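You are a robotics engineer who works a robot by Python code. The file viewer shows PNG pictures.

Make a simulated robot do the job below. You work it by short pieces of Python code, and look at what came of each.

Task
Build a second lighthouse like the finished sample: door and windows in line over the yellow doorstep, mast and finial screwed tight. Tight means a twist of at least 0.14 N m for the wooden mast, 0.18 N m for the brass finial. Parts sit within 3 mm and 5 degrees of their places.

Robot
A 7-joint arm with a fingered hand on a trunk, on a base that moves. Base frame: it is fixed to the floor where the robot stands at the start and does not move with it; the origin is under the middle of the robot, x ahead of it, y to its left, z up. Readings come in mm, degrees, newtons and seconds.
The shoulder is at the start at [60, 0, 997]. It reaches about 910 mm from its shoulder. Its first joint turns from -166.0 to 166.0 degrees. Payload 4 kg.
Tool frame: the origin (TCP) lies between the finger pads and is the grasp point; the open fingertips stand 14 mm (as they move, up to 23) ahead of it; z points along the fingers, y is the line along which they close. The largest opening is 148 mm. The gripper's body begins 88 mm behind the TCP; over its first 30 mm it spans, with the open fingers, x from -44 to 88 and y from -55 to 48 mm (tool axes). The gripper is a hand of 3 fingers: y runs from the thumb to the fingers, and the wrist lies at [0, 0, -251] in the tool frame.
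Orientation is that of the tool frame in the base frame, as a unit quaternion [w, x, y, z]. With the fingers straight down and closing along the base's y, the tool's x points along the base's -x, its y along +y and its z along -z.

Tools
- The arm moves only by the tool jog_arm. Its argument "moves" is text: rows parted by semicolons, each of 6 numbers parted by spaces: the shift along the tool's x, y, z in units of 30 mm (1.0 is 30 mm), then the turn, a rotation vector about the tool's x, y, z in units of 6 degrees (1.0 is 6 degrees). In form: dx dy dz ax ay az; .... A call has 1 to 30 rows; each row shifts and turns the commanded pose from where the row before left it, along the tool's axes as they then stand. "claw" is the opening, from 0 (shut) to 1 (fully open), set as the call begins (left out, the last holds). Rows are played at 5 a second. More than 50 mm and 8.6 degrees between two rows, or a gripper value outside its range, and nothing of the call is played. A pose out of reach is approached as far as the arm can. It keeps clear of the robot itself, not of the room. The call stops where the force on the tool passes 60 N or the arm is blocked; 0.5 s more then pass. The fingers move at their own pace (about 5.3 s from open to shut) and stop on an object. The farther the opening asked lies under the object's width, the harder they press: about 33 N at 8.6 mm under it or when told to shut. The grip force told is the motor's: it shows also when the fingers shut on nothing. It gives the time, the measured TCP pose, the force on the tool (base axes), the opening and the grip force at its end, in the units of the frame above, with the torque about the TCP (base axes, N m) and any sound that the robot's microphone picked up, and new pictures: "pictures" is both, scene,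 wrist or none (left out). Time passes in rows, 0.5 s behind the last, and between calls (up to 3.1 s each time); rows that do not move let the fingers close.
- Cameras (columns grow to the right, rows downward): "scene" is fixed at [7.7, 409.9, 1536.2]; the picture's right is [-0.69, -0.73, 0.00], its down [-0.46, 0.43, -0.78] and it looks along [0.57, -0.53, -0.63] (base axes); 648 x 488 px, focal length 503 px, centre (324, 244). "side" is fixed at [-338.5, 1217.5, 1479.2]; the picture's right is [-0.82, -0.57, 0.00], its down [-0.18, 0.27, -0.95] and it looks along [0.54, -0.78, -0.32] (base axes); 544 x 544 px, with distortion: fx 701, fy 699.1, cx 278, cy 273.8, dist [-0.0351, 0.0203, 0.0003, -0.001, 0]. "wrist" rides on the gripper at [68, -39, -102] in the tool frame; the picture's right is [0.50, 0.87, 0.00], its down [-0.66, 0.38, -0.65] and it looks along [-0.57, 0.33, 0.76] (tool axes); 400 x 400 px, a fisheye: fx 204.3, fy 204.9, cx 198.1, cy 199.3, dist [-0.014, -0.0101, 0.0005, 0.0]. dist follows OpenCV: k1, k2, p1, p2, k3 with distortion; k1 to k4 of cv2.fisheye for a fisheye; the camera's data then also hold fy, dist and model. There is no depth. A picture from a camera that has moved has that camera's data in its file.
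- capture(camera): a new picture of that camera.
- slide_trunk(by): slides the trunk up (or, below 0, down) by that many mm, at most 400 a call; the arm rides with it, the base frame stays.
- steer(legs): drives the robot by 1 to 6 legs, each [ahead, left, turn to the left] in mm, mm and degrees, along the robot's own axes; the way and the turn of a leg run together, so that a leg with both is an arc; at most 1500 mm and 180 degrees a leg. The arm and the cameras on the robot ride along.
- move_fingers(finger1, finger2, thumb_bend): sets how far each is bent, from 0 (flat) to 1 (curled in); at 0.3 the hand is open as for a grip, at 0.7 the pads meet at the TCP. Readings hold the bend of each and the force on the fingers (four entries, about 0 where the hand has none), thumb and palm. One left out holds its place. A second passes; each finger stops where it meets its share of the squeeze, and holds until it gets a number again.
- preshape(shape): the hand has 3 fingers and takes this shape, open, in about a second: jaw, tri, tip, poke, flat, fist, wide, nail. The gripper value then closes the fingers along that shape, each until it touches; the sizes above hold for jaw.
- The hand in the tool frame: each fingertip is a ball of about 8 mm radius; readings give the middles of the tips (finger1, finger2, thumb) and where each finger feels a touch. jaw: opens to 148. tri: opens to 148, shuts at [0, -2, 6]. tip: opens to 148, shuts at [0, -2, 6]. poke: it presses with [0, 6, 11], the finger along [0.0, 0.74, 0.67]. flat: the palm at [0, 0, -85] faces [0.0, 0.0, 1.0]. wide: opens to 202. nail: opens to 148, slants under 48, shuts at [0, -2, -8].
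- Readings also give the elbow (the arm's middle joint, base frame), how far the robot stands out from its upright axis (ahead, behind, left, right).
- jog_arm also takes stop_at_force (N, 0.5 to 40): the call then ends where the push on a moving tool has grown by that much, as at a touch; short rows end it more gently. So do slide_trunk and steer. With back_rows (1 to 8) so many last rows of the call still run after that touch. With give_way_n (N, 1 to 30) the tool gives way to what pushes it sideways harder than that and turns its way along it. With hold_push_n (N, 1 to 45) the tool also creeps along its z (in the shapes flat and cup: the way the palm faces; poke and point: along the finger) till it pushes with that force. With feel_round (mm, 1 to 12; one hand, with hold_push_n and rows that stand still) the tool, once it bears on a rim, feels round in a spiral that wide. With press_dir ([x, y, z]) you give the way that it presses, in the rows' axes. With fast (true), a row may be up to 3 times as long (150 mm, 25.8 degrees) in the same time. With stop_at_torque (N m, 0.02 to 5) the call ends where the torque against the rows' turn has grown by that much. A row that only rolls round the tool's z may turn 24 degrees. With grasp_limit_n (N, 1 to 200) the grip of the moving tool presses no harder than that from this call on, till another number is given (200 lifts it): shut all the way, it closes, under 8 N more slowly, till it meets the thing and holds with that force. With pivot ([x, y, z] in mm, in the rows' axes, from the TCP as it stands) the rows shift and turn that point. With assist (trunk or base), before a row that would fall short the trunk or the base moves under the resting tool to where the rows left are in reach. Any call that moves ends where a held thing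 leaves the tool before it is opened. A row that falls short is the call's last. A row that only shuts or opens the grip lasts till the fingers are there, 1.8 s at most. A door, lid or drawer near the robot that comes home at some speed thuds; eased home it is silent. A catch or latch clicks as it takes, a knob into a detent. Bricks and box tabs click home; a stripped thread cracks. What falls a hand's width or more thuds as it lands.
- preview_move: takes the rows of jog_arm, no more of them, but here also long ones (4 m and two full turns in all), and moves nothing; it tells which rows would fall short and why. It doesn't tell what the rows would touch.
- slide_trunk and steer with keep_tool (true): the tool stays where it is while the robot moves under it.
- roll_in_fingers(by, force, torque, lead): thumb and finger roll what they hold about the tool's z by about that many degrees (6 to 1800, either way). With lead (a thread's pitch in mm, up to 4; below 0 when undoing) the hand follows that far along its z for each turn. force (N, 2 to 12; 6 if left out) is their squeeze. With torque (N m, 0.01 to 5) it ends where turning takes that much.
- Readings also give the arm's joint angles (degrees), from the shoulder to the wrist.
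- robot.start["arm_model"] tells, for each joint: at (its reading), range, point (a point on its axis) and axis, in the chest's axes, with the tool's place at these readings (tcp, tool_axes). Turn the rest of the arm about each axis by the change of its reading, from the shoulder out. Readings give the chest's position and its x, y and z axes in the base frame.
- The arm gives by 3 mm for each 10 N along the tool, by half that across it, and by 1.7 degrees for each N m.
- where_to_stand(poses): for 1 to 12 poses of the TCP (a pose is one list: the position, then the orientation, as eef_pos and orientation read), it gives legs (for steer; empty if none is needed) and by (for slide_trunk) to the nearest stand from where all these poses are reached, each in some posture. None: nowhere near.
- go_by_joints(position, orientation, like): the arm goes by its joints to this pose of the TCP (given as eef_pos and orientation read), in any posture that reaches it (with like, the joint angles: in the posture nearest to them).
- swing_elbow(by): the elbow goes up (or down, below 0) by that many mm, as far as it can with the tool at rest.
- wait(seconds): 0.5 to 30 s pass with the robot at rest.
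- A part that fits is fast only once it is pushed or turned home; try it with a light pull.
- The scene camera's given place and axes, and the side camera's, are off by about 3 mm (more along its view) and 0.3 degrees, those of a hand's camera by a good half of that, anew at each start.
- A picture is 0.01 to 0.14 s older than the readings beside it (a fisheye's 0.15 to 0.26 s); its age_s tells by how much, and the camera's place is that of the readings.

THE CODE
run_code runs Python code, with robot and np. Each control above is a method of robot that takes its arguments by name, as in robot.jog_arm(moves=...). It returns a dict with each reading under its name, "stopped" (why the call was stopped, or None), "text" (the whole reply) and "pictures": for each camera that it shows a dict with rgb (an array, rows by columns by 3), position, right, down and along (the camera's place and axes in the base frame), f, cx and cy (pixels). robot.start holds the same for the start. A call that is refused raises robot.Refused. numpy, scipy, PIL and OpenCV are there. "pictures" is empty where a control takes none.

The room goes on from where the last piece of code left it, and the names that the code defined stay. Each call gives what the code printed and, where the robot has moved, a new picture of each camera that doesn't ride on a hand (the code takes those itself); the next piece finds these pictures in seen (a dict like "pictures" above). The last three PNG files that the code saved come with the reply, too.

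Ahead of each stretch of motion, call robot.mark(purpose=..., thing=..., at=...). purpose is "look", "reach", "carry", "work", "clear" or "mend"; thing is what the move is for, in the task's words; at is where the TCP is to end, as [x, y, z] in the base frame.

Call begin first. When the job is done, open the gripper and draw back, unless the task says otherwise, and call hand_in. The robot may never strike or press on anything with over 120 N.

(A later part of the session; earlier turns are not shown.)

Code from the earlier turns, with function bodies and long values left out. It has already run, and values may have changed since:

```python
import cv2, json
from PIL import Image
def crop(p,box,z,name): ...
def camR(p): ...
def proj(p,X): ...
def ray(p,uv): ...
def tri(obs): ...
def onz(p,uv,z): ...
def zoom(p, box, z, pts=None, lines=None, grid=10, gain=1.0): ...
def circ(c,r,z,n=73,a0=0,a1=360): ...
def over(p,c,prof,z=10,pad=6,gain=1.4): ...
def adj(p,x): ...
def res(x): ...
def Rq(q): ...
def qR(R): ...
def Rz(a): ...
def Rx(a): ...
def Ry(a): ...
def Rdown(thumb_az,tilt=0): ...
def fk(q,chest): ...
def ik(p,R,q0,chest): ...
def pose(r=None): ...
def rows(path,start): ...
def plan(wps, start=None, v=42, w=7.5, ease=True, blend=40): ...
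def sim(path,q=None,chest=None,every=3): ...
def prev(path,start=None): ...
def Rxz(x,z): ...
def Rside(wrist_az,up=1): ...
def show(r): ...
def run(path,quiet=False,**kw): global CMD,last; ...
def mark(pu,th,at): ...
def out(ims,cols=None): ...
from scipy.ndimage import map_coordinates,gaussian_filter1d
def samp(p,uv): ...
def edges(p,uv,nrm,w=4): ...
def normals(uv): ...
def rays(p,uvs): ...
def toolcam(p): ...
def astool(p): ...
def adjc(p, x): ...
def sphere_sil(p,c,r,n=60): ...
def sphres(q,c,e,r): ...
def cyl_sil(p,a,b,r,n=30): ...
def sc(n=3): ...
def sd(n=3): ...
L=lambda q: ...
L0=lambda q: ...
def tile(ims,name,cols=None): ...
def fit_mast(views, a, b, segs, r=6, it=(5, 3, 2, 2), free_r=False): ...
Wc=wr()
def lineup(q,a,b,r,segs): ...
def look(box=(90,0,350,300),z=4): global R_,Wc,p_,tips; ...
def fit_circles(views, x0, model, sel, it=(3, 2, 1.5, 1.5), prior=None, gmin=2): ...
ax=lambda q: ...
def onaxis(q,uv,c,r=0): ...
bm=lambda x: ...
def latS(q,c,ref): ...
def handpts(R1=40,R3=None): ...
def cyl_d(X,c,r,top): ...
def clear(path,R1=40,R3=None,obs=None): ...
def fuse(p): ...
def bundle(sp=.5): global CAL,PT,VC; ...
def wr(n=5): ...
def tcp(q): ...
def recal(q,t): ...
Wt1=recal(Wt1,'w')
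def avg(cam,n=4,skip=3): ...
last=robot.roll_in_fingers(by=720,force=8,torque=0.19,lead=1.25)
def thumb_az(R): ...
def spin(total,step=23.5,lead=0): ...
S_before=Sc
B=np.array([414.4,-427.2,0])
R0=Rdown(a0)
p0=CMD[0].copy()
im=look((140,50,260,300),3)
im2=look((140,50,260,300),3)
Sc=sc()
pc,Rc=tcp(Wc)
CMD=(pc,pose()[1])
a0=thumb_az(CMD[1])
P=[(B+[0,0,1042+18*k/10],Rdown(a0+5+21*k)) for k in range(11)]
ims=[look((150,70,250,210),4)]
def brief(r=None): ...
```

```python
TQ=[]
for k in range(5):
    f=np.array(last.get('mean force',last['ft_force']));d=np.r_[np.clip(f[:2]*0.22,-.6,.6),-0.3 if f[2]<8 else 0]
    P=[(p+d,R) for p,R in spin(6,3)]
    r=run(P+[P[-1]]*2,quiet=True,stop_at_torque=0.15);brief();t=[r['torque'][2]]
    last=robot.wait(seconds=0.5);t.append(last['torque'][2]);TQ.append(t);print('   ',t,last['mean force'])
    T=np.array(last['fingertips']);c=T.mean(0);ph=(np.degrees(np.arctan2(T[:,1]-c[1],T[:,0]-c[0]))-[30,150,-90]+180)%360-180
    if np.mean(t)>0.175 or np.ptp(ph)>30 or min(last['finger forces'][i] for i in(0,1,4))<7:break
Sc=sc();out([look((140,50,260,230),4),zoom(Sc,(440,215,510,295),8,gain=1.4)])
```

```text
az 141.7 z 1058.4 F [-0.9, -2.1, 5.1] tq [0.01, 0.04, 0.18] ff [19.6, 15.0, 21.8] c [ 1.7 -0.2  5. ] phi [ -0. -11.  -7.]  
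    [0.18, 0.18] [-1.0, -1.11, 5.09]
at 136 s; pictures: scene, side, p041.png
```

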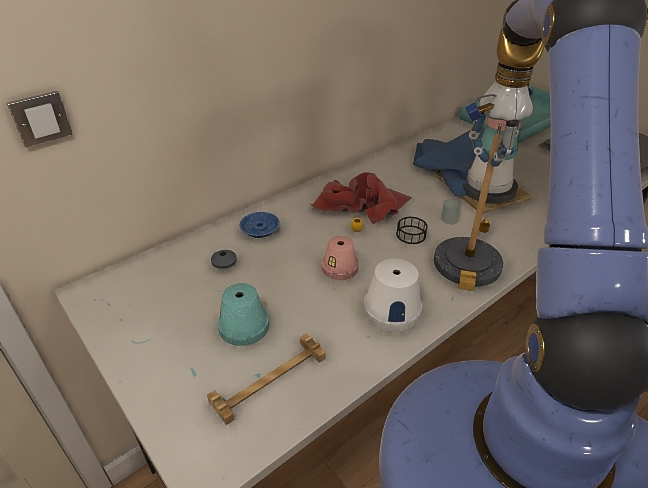

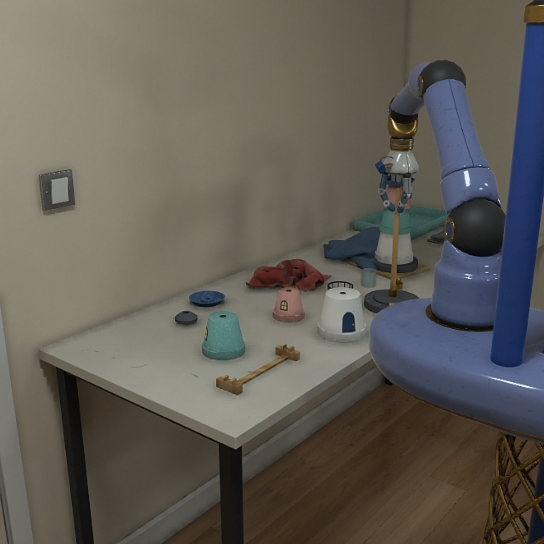

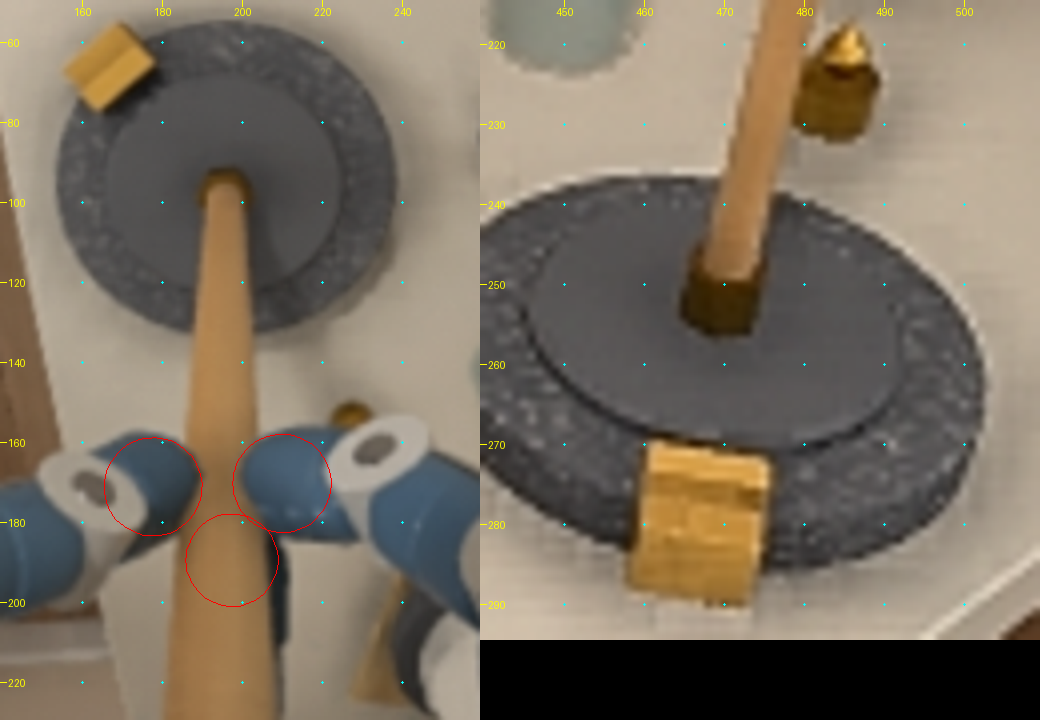

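```python
P=[(p+[-.2,-.2,-.5],R) for p,R in spin(2.5,1.25)]
r=run(P+[P[-1]]*2,quiet=True,stop_at_torque=0.1);brief();t=[r['torque'][2]]
for i in range(2): last=robot.wait(seconds=0.5);t.append(last['torque'][2])
print(t,last['mean force'],[k for k in last if 'sound' in k or 'heard' in k])
def step_az(q,c,z=808):
    hsv=cv2.cvtColor(q['rgb'],cv2.COLOR_RGB2HSV).astype(int);m=(hsv[...,0]>14)&(hsv[...,0]<26)&(hsv[...,1]>130)&(hsv[...,2]>80)
    vv,uu=np.nonzero(m);X=np.array([onz(q,(u,v),z) for u,v in zip(uu,vv)]);d=X[:,:2]-c[:2];k=(np.hypot(*d.T)>52)&(np.hypot(*d.T)<105);an=np.degrees(np.arctan2(d[:,1],d[:,0]))%360;k&=(an>80)&(an<230)
    m=d[k].mean(0);return np.degrees(np.arctan2(m[1],m[0]))%360,np.hypot(*m),k.sum()
look();print('now',step_az(Wc,B),'start',step_az(Wt1,B))
```

```text
az 139.3 z 1058.1 F [-1.6, -1.2, 6.5] tq [0.03, 0.01, 0.21] ff [17.9, 15.9, 22.6] c [0.9 0.1 4.9] phi [ 8. -5. -3.]  
[0.21, 0.2, 0.03] [-0.96, -1.78, 6.24] []
now (np.float64(122.50859983221157), np.float64(77.23412124732681), np.int64(264)) start (np.float64(176.15142694219483), np.float64(73.42365058835259), np.int64(159))
at 138 s; pictures: scene, side
```

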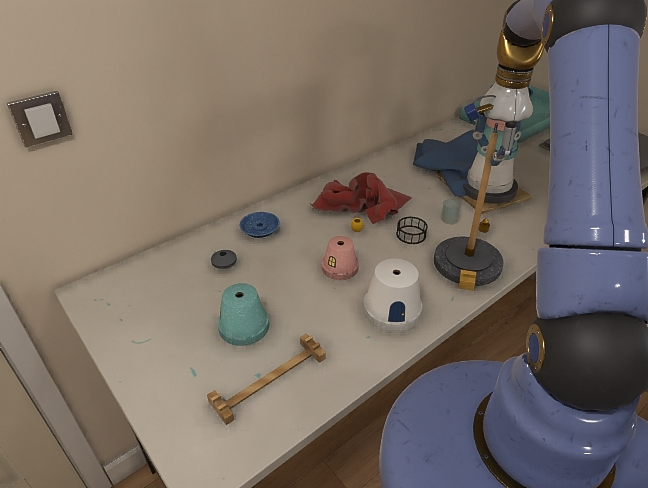

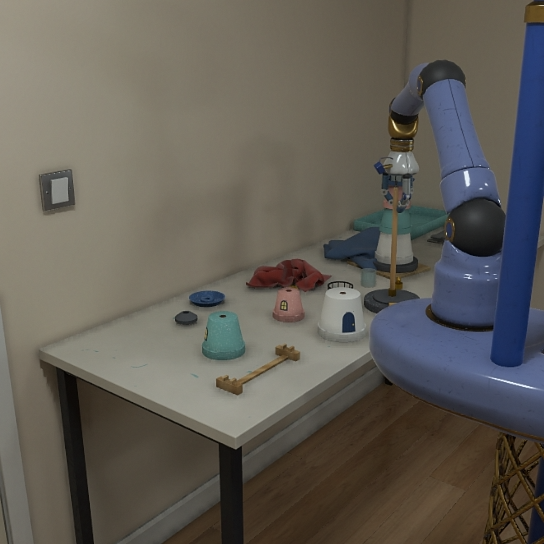

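```python
print(last['text']);brief()
Sc=sc();out([look((120,50,280,290),4),zoom(Sc,(440,215,510,295),8,gain=1.4),zoom(Sc,(460,110,530,190),8,gain=1.4)])
```

```text
time_s: 138.3
eef_pos: [411.7, -427.9, 1057.5]
orientation: [0.002, 0.91, 0.416, 0.002]
ft_force: [-2.1, -1.5, 0.4]
mean force: [-0.96, -1.78, 6.24]
torque: [0.01, -0.05, 0.03]
opening: 9.7
finger_force: 17.9
shape: tip
bend: [0.74, 0.72, 0.67]
finger forces: [0.0, 0.0, 0.1, 0.0, 0.0, 0.0]
fingertips: [[-3.4, 10.2, 0.2], [-5.8, -0.6, 1.6], [0.3, -8.9, 3.7]]
joint angles: [47.3, 38.5, -5.3, 72.5, 3.5, 68.9, -11.8]
elbow: [220.1, -177.1, 1389.5]
trunk travel left (down, up): [-583.0, 7.0]
robot x, y, heading: [0.2, 3.0, 0.4]
stands out: [466.0, 285.0, 304.0, 481.0]
chest position: [0.0, 0.1, 1147.5]
chest axes: [[1.0, -0.0002, 0.0004], [0.0002, 1.0, 0.0001], [-0.0004, -0.0001, 1.0]]
az 139.1 z 1057.5 F [-2.1, -1.5, 0.4] tq [0.01, -0.05, 0.03] ff [0.0, 0.0, 0.0] c [-3.   0.2  1.8] phi [62. 46. 20.]
at 138 s; pictures: p042.png
```

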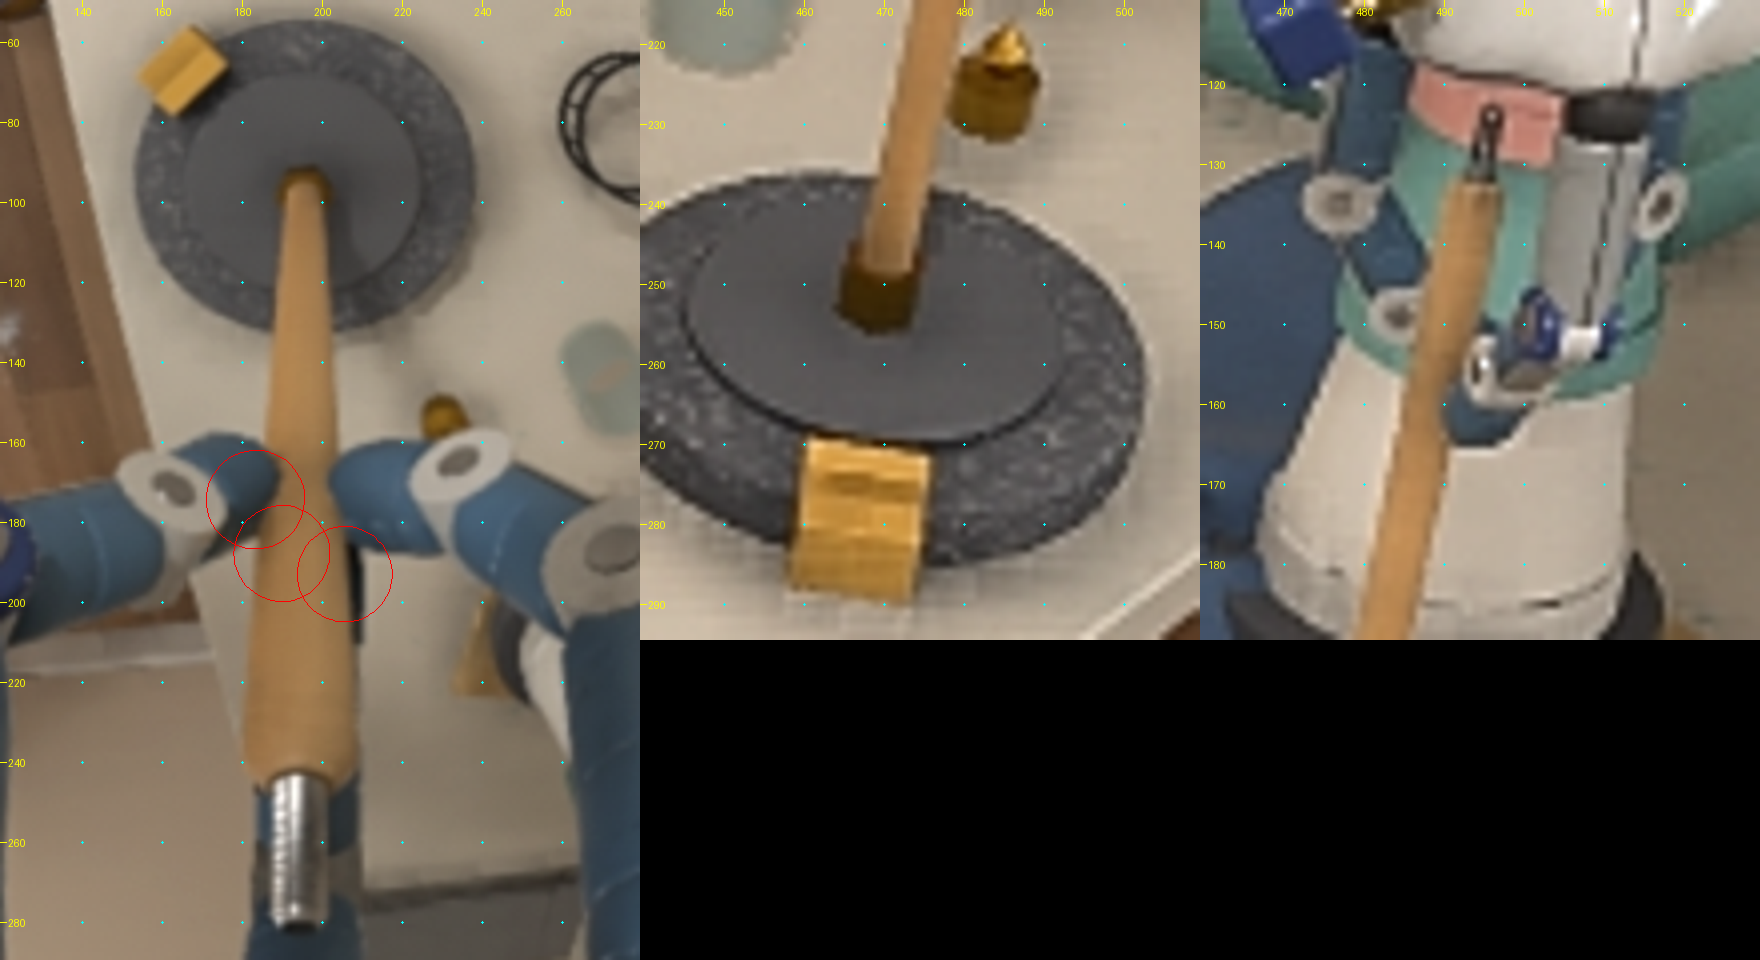

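```python
mark('mend','base with the doorstep',B+[0,0,1060])
T=(CMD[0]+[0.3,0.5,3.5],CMD[1])
run([T]*4,claw=0.17,grasp_limit_n=7);im0=look((120,50,280,290),3)
run([T]*5,claw=0);im1=look((120,50,280,290),3)
brief();out([im0,im1])
```

```text
t 139.4 stop: None | pos [ 414.6 -426.6 1059.3] dcmd [0.1 0.7 0.6] rot err [-0.27 -0.25 -0.15]
   ft_force [0.0, 0.0, -0.4];   mean force [-0.71, -0.56, -0.25];   torque [-0.01, -0.02, 0.0];   opening 24.8;   finger_force 0.1;   bend [0.63, 0.63, 0.63];   finger forces [0.0, 0.0, 0.0, 0.1, 0.0, 0.1];   fingertips [[17.9, 11.3, 6.0], [-16.4, 10.6, 5.6], [1.0, -20.7, 6.2]];   joint angles [47.1, 38.4, -5.3, 72.3, 3.6, 69.1, -11.4];   joints allow a turn about the tool's z of [210.0, -180.0];   chest position [0.5, 0.1, 1147.6];
t 141.4 stop: None | pos [ 414.1 -426.8 1058.9] dcmd [-0.4  0.5  0.2] rot err [-0.21 -0.09 -0.15]
   ft_force [-0.5, -0.5, -0.6];   mean force [-0.99, 0.17, 0.11];   torque [0.05, 0.05, -0.03];   opening 8.6;   finger_force 7.3;   bend [0.68, 0.68, 0.67];   finger forces [5.9, 7.0, 0.0, 0.0, 7.7, 0.0];   fingertips [[10.4, 5.6, 6.0], [-9.7, 4.9, 5.7], [0.2, -13.8, 6.1]];   touch [[5.3, 2.1, 5.9], [-4.8, 2.8, 5.8], [-1.0, -8.4, 6.6]];   joint angles [47.1, 38.4, -5.4, 72.4, 3.6, 69.1, -11.4];   joints allow a turn about the tool's z of [210.0, -180.0];   chest position [0.4, 0.1, 1147.6];
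az 138.8 z 1058.9 F [-0.5, -0.5, -0.6] tq [0.05, 0.05, -0.03] ff [5.9, 7.0, 7.7] c [ 0.3 -1.1  5.9] phi [ 4. -1. -0.]
at 141 s; pictures: scene, side, p043.png
```

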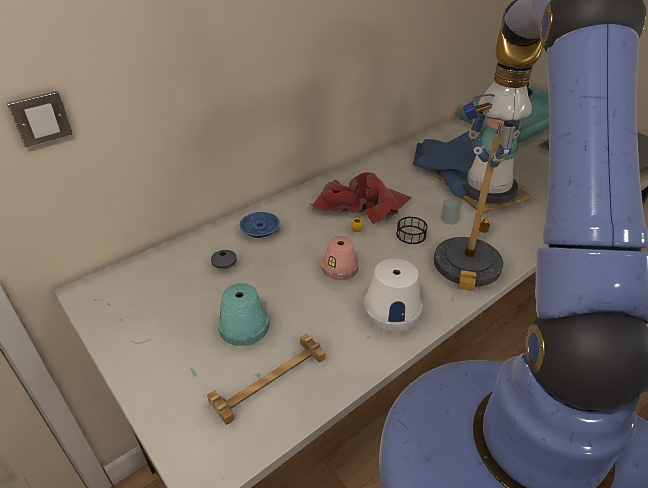

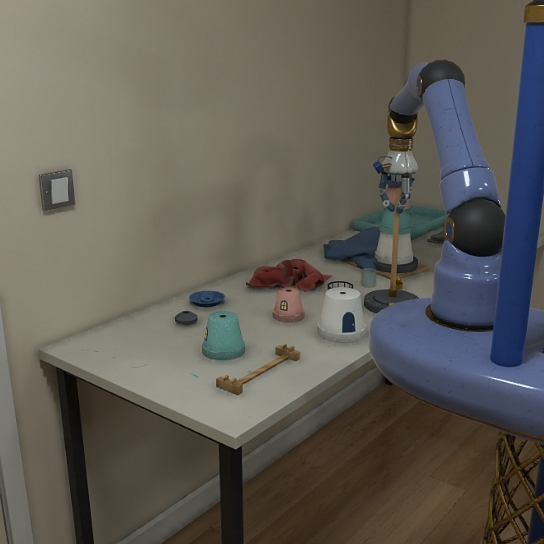

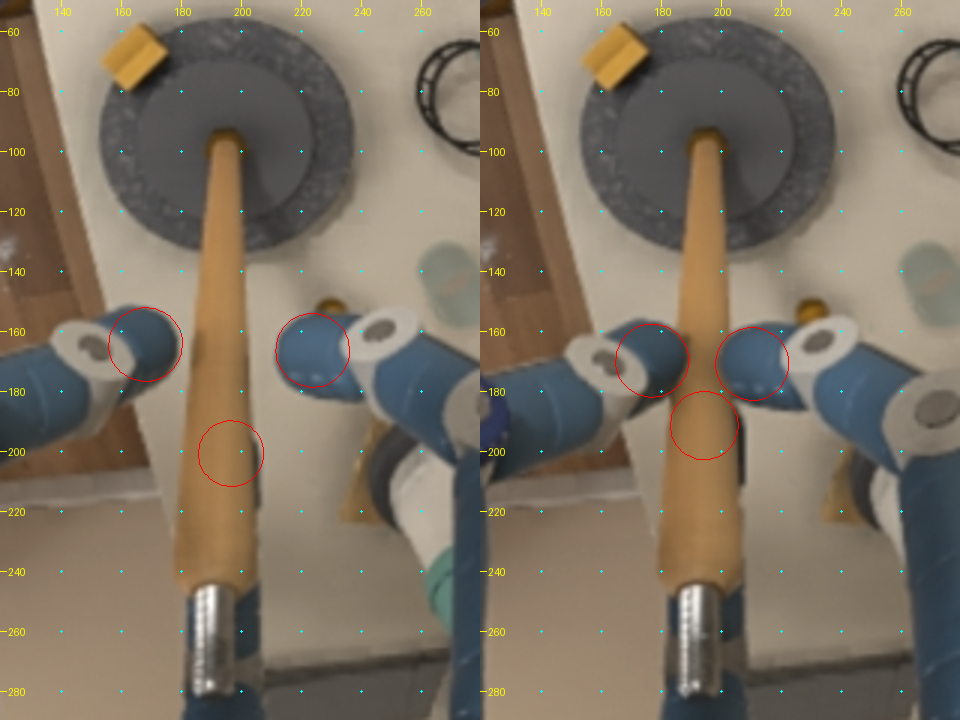

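```python
p0,R0=CMD
run([(p0+[0,0,z],R0) for z in(1.5,3,4.5,4.5,4.5)],quiet=True);brief();print(last['mean force'])
P=[(p0+[0,0,4.5],R0@Rz(-a)) for a in(3,8,15,23,31,37,41,42)]+[(p0+[0,0,z],R0@Rz(-42)) for z in(3,1.5,0,-.5)]
run(P,quiet=True,stop_at_torque=0.08);brief()
im=look((120,50,280,290),3);print(step_az(Wc,B));out(im)
```

```text
az 138.8 z 1062.1 F [0.1, -1.2, -6.9] tq [0.03, 0.02, 0.02] ff [5.5, 5.5, 6.3] c [ 0.5 -1.   6. ] phi [ 4. -2. -1.]  
[0.06, -0.05, -6.73]
az -179.4 z 1060.0 F [0.1, -4.5, 4.8] tq [-0.01, 0.0, -0.07] ff [8.9, 7.7, 7.6] c [ 0.7 -0.3  5.8] phi [ 6.  1. -2.]  
(np.float64(129.88154626745543), np.float64(75.57077231159863), np.int64(260))
at 147 s; pictures: scene, side, p044.png
```

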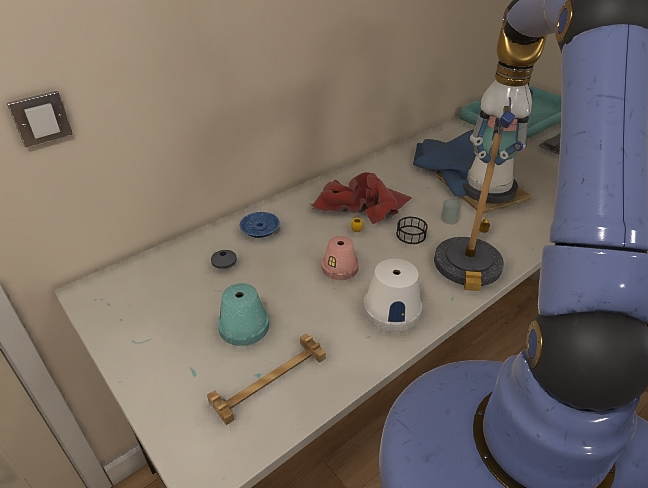

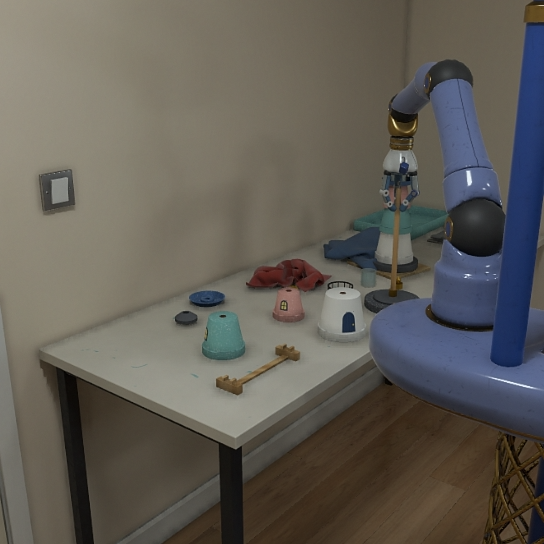

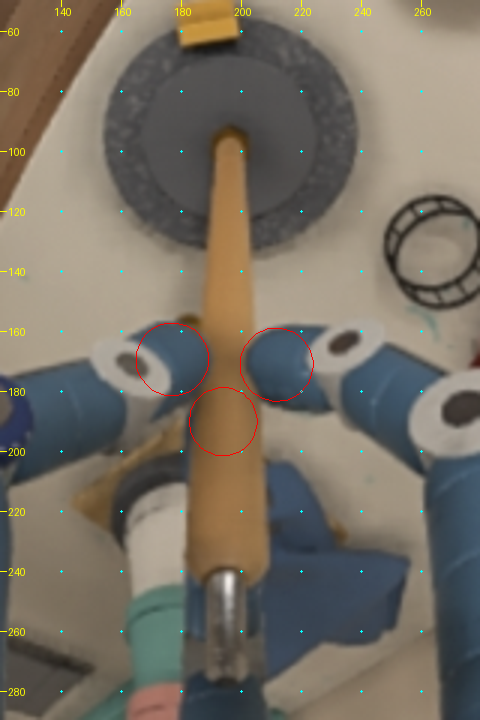

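```python
S_before=Sc;Sc=sc(8)
out([zoom(S_before,(458,238,482,262),24,gain=3.5,grid=0),zoom(Sc,(458,238,482,262),24,gain=3.5,grid=0),im1.crop((180,100,270,190)).resize((576,576),Image.BICUBIC),im.crop((185,100,275,190)).resize((576,576),Image.BICUBIC)],2)
```

```text
at 147 s; pictures: p045.png
```

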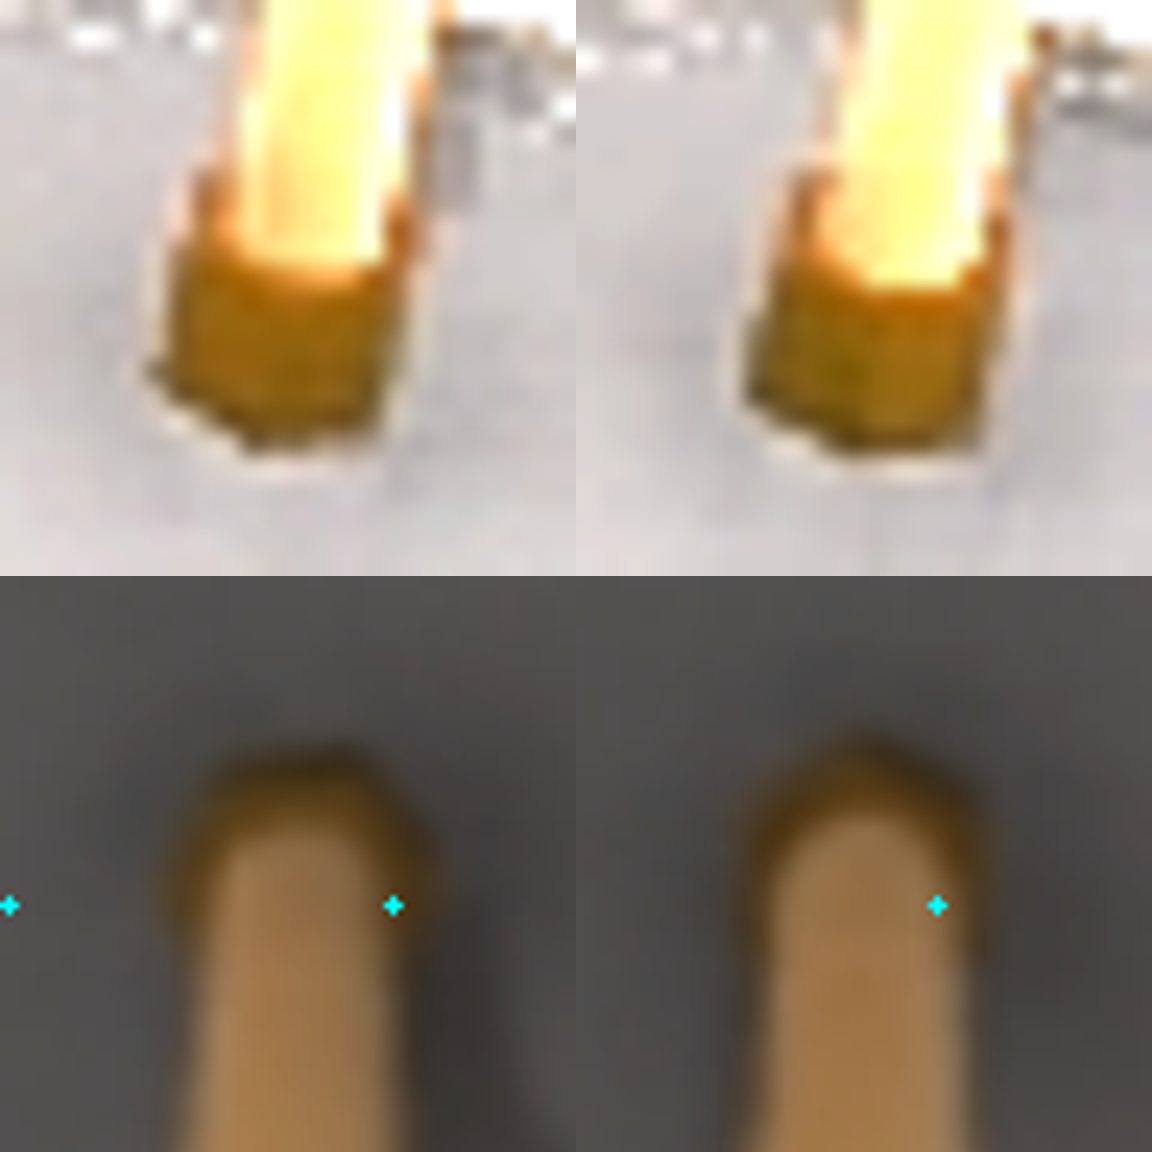

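```python
p0,R0=CMD;p0=p0+[0,-1,0.5]
run([(p0,R0)]*4+[(p0+[0,0,z],R0) for z in(2,4.5,7,9,10,10,10)],quiet=True,grasp_limit_n=15,claw=0);brief();print(last['mean force'])
P=[(p0+[0,0,10],R0@Rz(-a)) for a in(3,9,16,23,29,32,32)]
run(P,quiet=True,stop_at_torque=0.08);brief()
im=look((120,40,280,290),3);print(step_az(Wc,B));out(im)
```

```text
az -179.4 z 1065.6 F [0.9, 1.1, -6.3] tq [-0.05, -0.04, 0.0] ff [11.4, 13.2, 17.8] c [ 3.6 -1.2  5. ] phi [ -9. -39. -14.]  
[0.04, 0.6, -7.81]
az -147.1 z 1067.9 F [0.8, 1.8, -1.0] tq [0.0, -0.07, -0.03] ff [4.8, 16.3, 17.1] c [-1.8 -2.4  4.7] phi [  5. -17.   8.]  
(np.float64(139.59451612457048), np.float64(69.31750337691867), np.int64(253))
at 151 s; pictures: scene, side, p046.png
```

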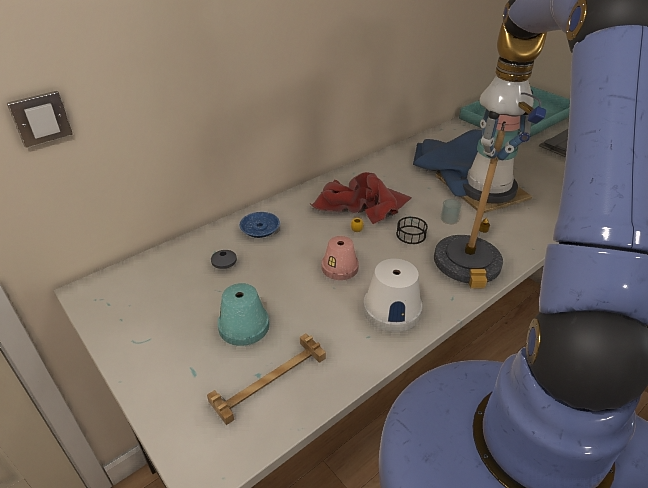

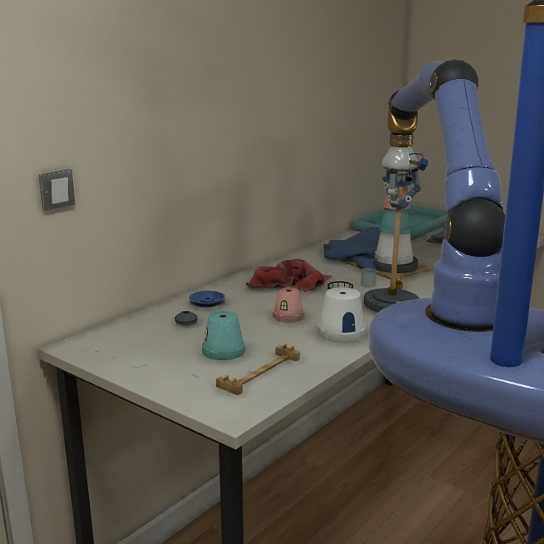

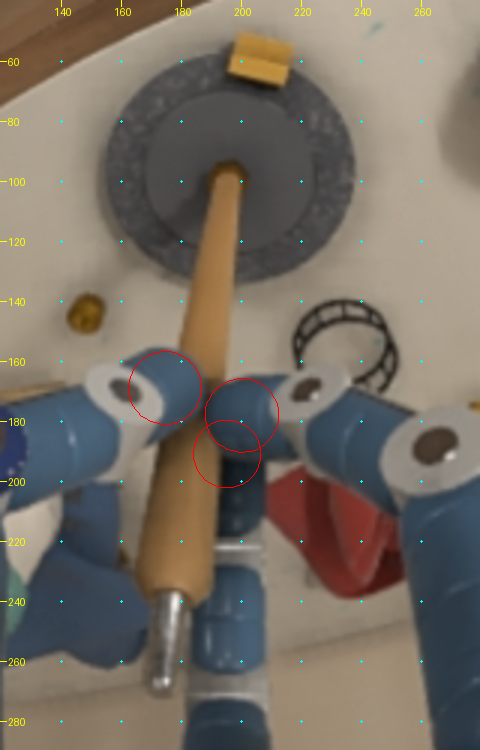

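```python
run([CMD]*5,claw=0.17,grasp_limit_n=7.5)
im=look((120,40,280,290),3);Sc=sc();Dc=sd();pc,Rc=tcp(Wc)
def fit_base(views,sel,c):
    return fit_circles(views,[c[0],c[1],75.4,801],lambda x:[(np.array([x[0],x[1],x[3]-20.5]),x[2]),(np.array([x[0],x[1],x[3]]),x[2])],sel,it=(4,3,2,1.5),prior=[10,10,.3,1.5])
xb=fit_base([Sc,Wc],[[(0,-85,-10),(1,88,160),(1,200,268)],[(1,-160,-40),(1,20,160)]],B)
a,b=fit_mast([Sc,Dc,Wc],np.r_[xb[:2],810],np.r_[xb[:2],1126],[[(25,220,(0,1))]]*2+[[(40,285,(0,1))]],r=6.9,free_r=True);print(a,b,pc,step_az(Wc,xb))
out([zoom(Wc,(120,40,280,290),3,lines=cyl_sil(Wc,a,b,7)+[proj(Wc,circ(xb,xb[2],xb[3]))]),zoom(Sc,(425,215,515,300),8,gain=1.4,lines=[proj(Sc,circ(xb,xb[2],xb[3]))])])
```

```text
t 153.2 stop: None | pos [ 414.9 -428.6 1068.4] dcmd [ 0.4 -0.3 -0.3] rot err [-0.11 -0.2  -0.05]
   ft_force [1.0, 0.6, 1.0];   mean force [0.38, 1.07, -0.35];   torque [0.04, 0.0, -0.01];   opening 26.6;   finger_force 0.1;   bend [0.63, 0.63, 0.63];   finger forces [0.0, 0.0, 0.0, 0.0, 0.1, 0.1];   fingertips [[17.4, 11.2, 6.0], [-18.2, 10.6, 6.9], [-0.2, -21.6, 5.8]];   joint angles [56.1, 38.4, 9.5, 70.8, -6.2, 71.0, -79.5];   joints allow a turn about the tool's z of [280.0, -110.0];   chest position [0.5, 0.1, 1147.6];
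fit [ 416.95 -429.73   75.21  803.26] med res px 0.14
fit r 6.89 med res 0.41
[ 416.07 -428.82  810.  ] [ 416.87 -429.25 1126.  ] [ 414.5  -428.03 1069.02] (np.float64(139.44221159871032), np.float64(73.49410285753726), np.int64(249))
at 153 s; pictures: scene, side, p047.png
```

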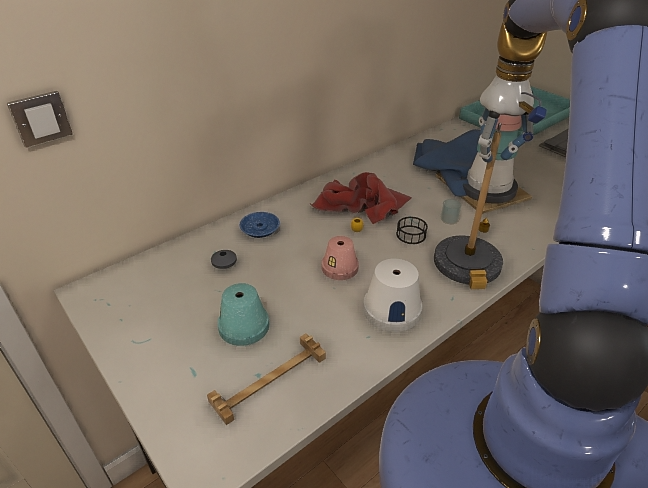

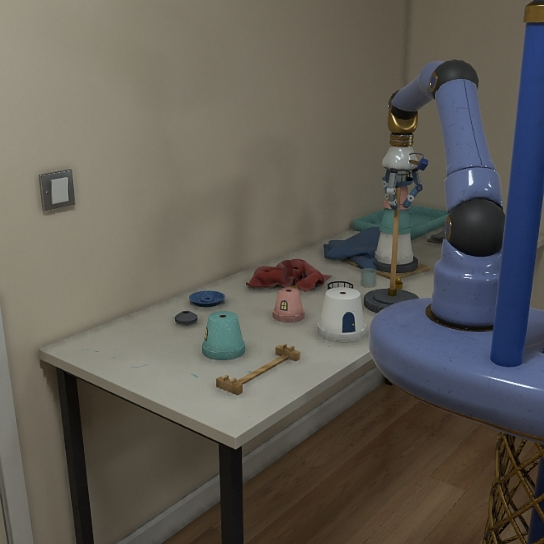

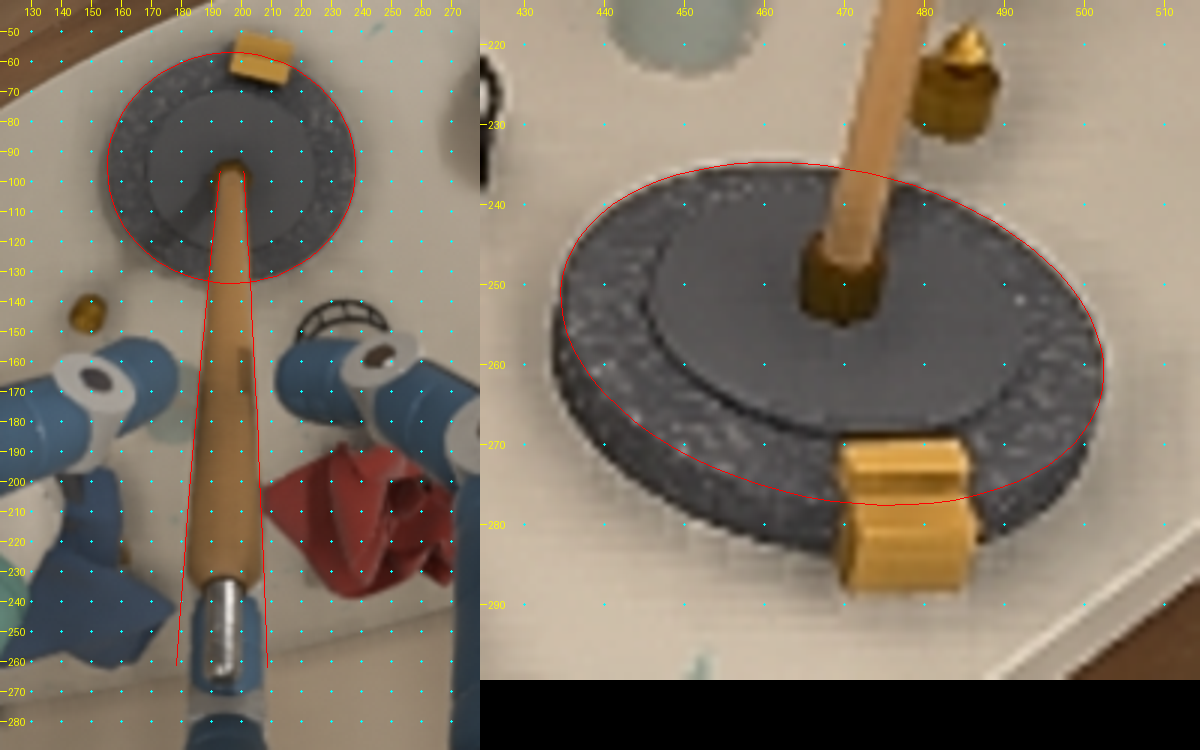

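```python
p0,R0=CMD;p0=p0+[1.6,-.9,0]
run([(p0,R0)]*6,quiet=True,claw=0);brief()
run([(p0+[0,0,z],R0) for z in(2,4.5,7,8.5,8.5,8.5)],quiet=True);brief();print(last['mean force'])
run([(p0+[0,0,8.5+a/24],R0@Rz(-a)) for a in(3,8,14,20,24,25)],quiet=True,stop_at_torque=0.08);brief()
im=look((120,40,280,290),3);print(step_az(Wc,xb));out(im)
```

```text
az -147.1 z 1068.5 F [0.4, 0.2, -0.5] tq [0.02, -0.02, -0.04] ff [4.1, 4.5, 4.6] c [-0.7  0.7  6.1] phi [-6.  1.  1.]  
az -147.1 z 1073.3 F [-0.1, -0.8, -7.2] tq [-0.01, 0.06, 0.0] ff [4.6, 5.8, 5.2] c [-0.5  0.7  6.1] phi [-6. -0.  0.]  
[-0.65, -0.83, -7.36]
az -122.0 z 1075.2 F [-0.1, 1.2, -5.5] tq [-0.03, 0.01, -0.03] ff [6.1, 6.2, 4.3] c [-0.8  2.   5.6] phi [-2.  6.  2.]  
(np.float64(141.16662510194422), np.float64(73.16978486298382), np.int64(239))
at 158 s; pictures: scene, side, p048.png
```

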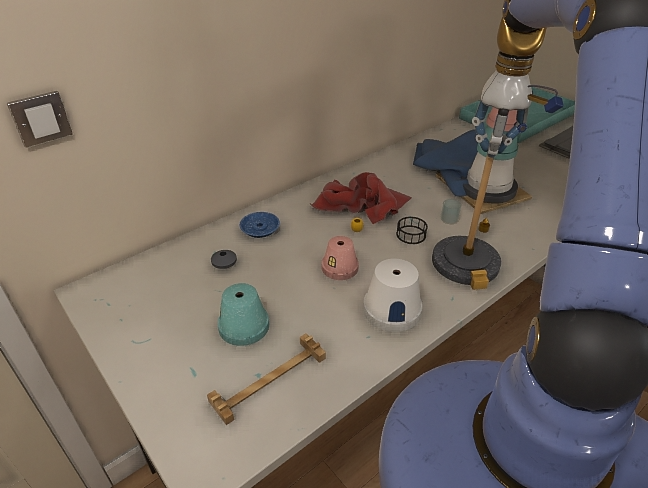

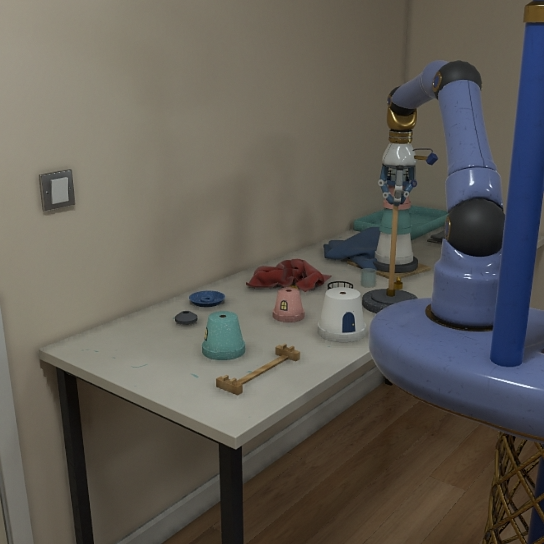

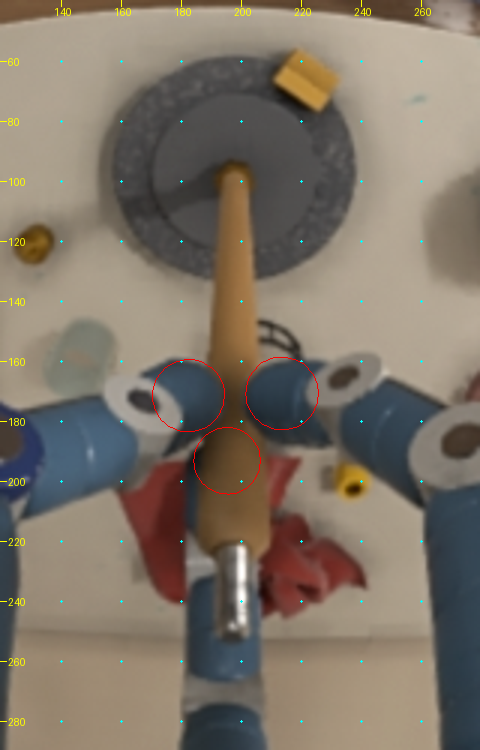

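```python
p0,R0=CMD
run([(p0-[0,0,z],R0) for z in(3,6,9)],quiet=True,claw=0.17,grasp_limit_n=22)
im=look((120,40,280,290),3);Sc=sc();Dc=sd();pc,Rc=tcp(Wc)
xb=fit_base([Sc,Wc],[[(0,-85,-10),(1,88,160),(1,200,268)],[(1,-160,-65),(1,0,160)]],xb[:2]+[3,1])
a,b=fit_mast([Sc,Dc,Wc],np.r_[xb[:2],810],np.r_[xb[:2],1126],[[(25,220,(0,1))]]*2+[[(40,285,(0,1))]],r=6.9,free_r=True);print(a,b,pc,step_az(Wc,xb))
d=np.r_[(.15*a+.85*b)[:2]-pc[:2]+[-.5,.3],0];print(d);Wh0=Wc
out([zoom(Wc,(120,40,280,290),3,lines=cyl_sil(Wc,a,b,7)+[proj(Wc,circ(xb,xb[2],xb[3]))]),zoom(Sc,(425,215,515,300),8,gain=1.4,lines=[proj(Sc,circ(xb,xb[2],xb[3]))])])
```

```text
fit [ 418.51 -427.25   75.56  802.07] med res px 0.16
fit r 7.09 med res 0.39
[ 419.39 -426.7   810.  ] [ 419.26 -426.23 1126.  ] [ 413.41 -428.89 1068.97] (np.float64(145.1199360751878), np.float64(74.37295440276934), np.int64(246))
[5.37 2.89 0.  ]
at 159 s; pictures: scene, side, p049.png
```

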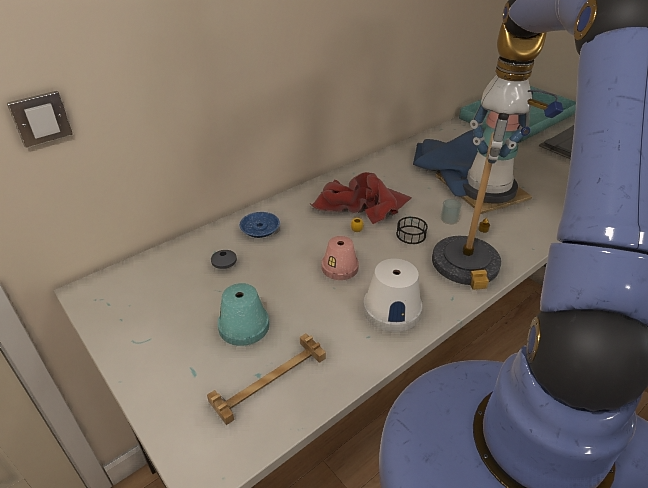

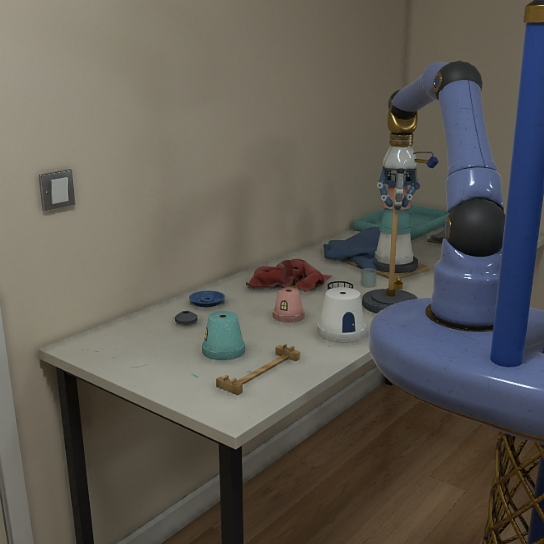

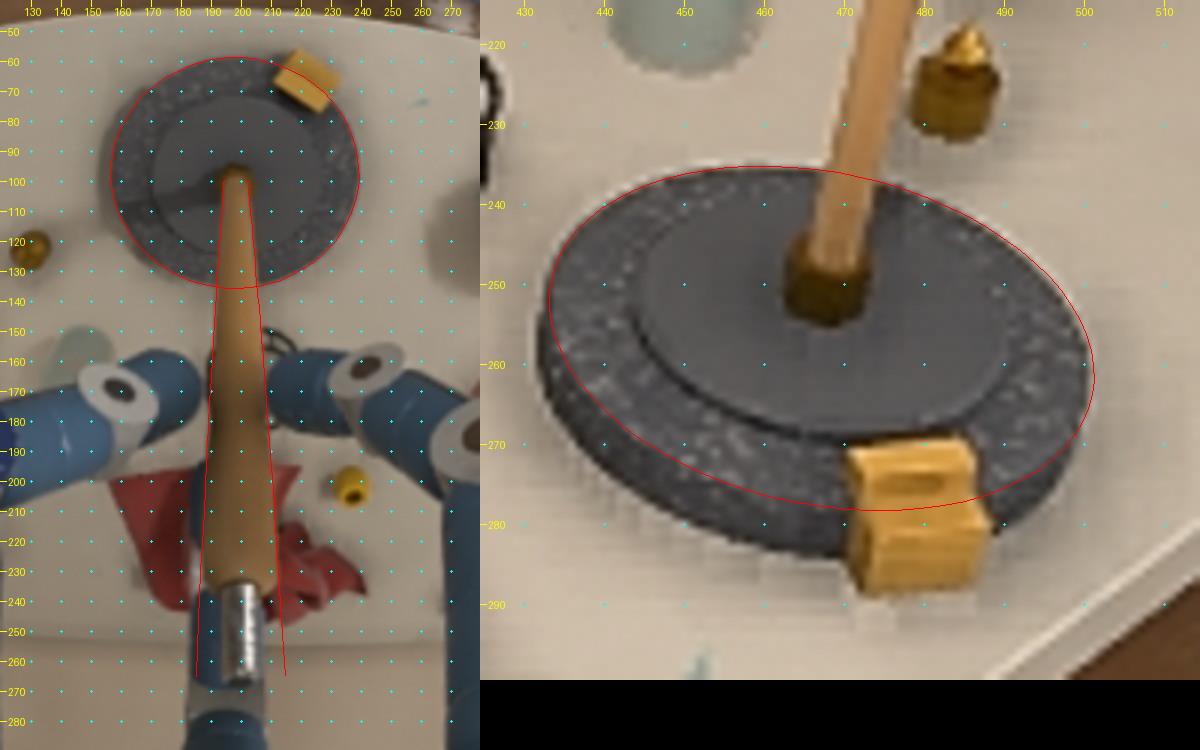

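```python
p0,R0=CMD;p0=p0+[4.2,2.4,-8]
run([(p0+[-1,-.5,4],R0),(p0,R0),(p0,R0)],quiet=True)
run([(p0,R0)]*8,quiet=True,claw=0);brief()
run([(p0+[0,0,z],R0) for z in(1.5,2.8,2.8,2.8)],quiet=True);brief();print(last['mean force'])
run([(p0+[0,0,2.8],R0@Rz(-a)) for a in(4,8,12,16,20,24,28,30)],quiet=True,stop_at_torque=0.12);brief()
im=look((120,40,280,290),3);print(step_az(Wc,xb));out(im)
```

```text
az -122.0 z 1060.4 F [-0.9, 1.2, -2.8] tq [0.01, -0.02, 0.01] ff [19.8, 19.8, 19.6] c [0.5 0.4 5.9] phi [ 3. -3.  0.]  
az -122.0 z 1061.4 F [-0.8, 0.6, -8.0] tq [-0.02, -0.01, 0.0] ff [19.0, 19.3, 19.2] c [0.3 0.2 6.1] phi [ 3. -5. -2.]  
[-0.28, 0.2, -7.59]
az -92.4 z 1061.2 F [-0.1, -0.6, -8.8] tq [-0.01, -0.03, 0.02] ff [18.3, 19.6, 20.1] c [ 0.5 -0.5  6.3] phi [ 6.  0. -2.]  
(np.float64(174.308573686525), np.float64(70.51623012692586), np.int64(262))
at 166 s; pictures: scene, side, p050.png
```

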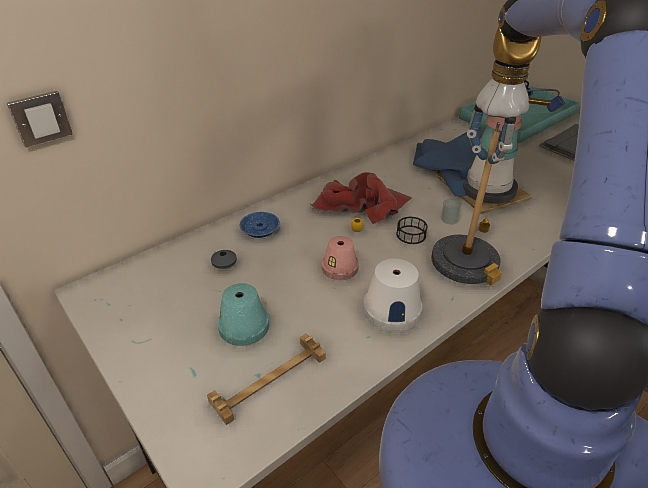

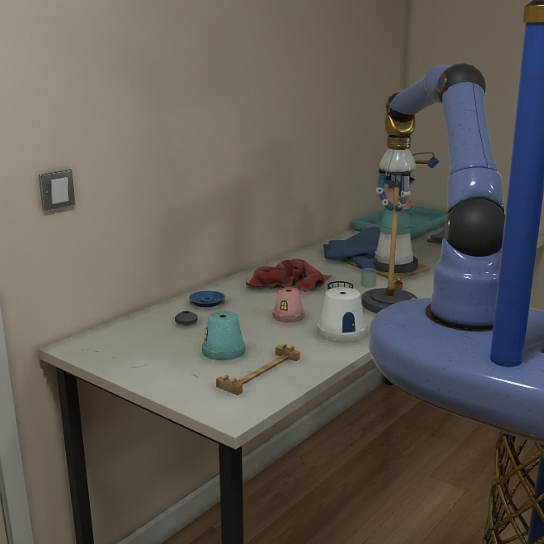

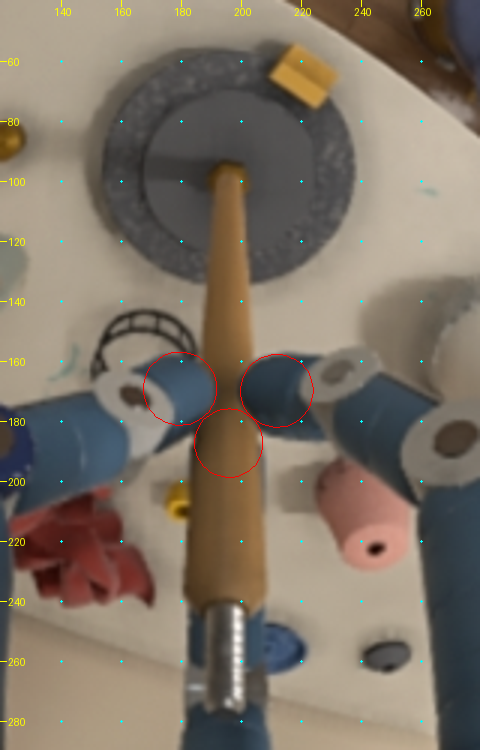

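```python
def hexang(img3,c0):
    a=np.array(img3).astype(float);y=(a[...,0]-a[...,2])/(a.sum(2)+1)
    ang=np.arange(-115,116,3);rr=np.arange(8,34,.25);R=[]
    for t in np.radians(ang):
        v=map_coordinates(y,[c0[1]-rr*np.cos(t)*.93,c0[0]+rr*np.sin(t)],order=1);th=v.max()*.5;R.append(rr[np.nonzero(v>th)[0].max()])
    t=np.radians(ang);A=np.c_[np.ones_like(t),np.cos(t),np.sin(t),np.cos(2*t),np.sin(2*t),np.cos(6*t),np.sin(6*t)];x=np.linalg.lstsq(A,np.array(R),rcond=None)[0]
    vv,uu=np.nonzero((y>.25)&(a[...,0]>120));d=np.c_[uu-c0[0],(c0[1]-7-vv)/.93];r=np.hypot(*d.T);k=(r>85)&(r<165)&(d[:,1]>30)&(vv>17);m=d[k].mean(0)
    cor=np.degrees(np.arctan2(x[6],x[5]))/6;st=np.degrees(np.arctan2(*m));return round(cor,1),round(st,1),round((cor-st)%60,1),round(np.hypot(x[5],x[6]),2)
print(hexang(im1,(227,148)));print(hexang(Image.open('p044.png'),(230,148)));print(hexang(Image.open('p048.png'),(234,178)));print(hexang(im,(229,180)))
out([im1.crop((180,100,270,190)).resize((450,450),Image.BICUBIC),im.crop((184,135,274,225)).resize((450,450),Image.BICUBIC)])
```

```text
(np.float64(25.1), np.float64(-44.9), np.float64(10.0), np.float64(0.44))
(np.float64(-5.2), np.float64(-11.1), np.float64(6.0), np.float64(0.31))
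(np.float64(-16.4), np.float64(36.1), np.float64(7.6), np.float64(0.51))
(np.float64(-21.8), np.float64(35.2), np.float64(3.1), np.float64(0.37))
at 166 s; pictures: p051.png
```

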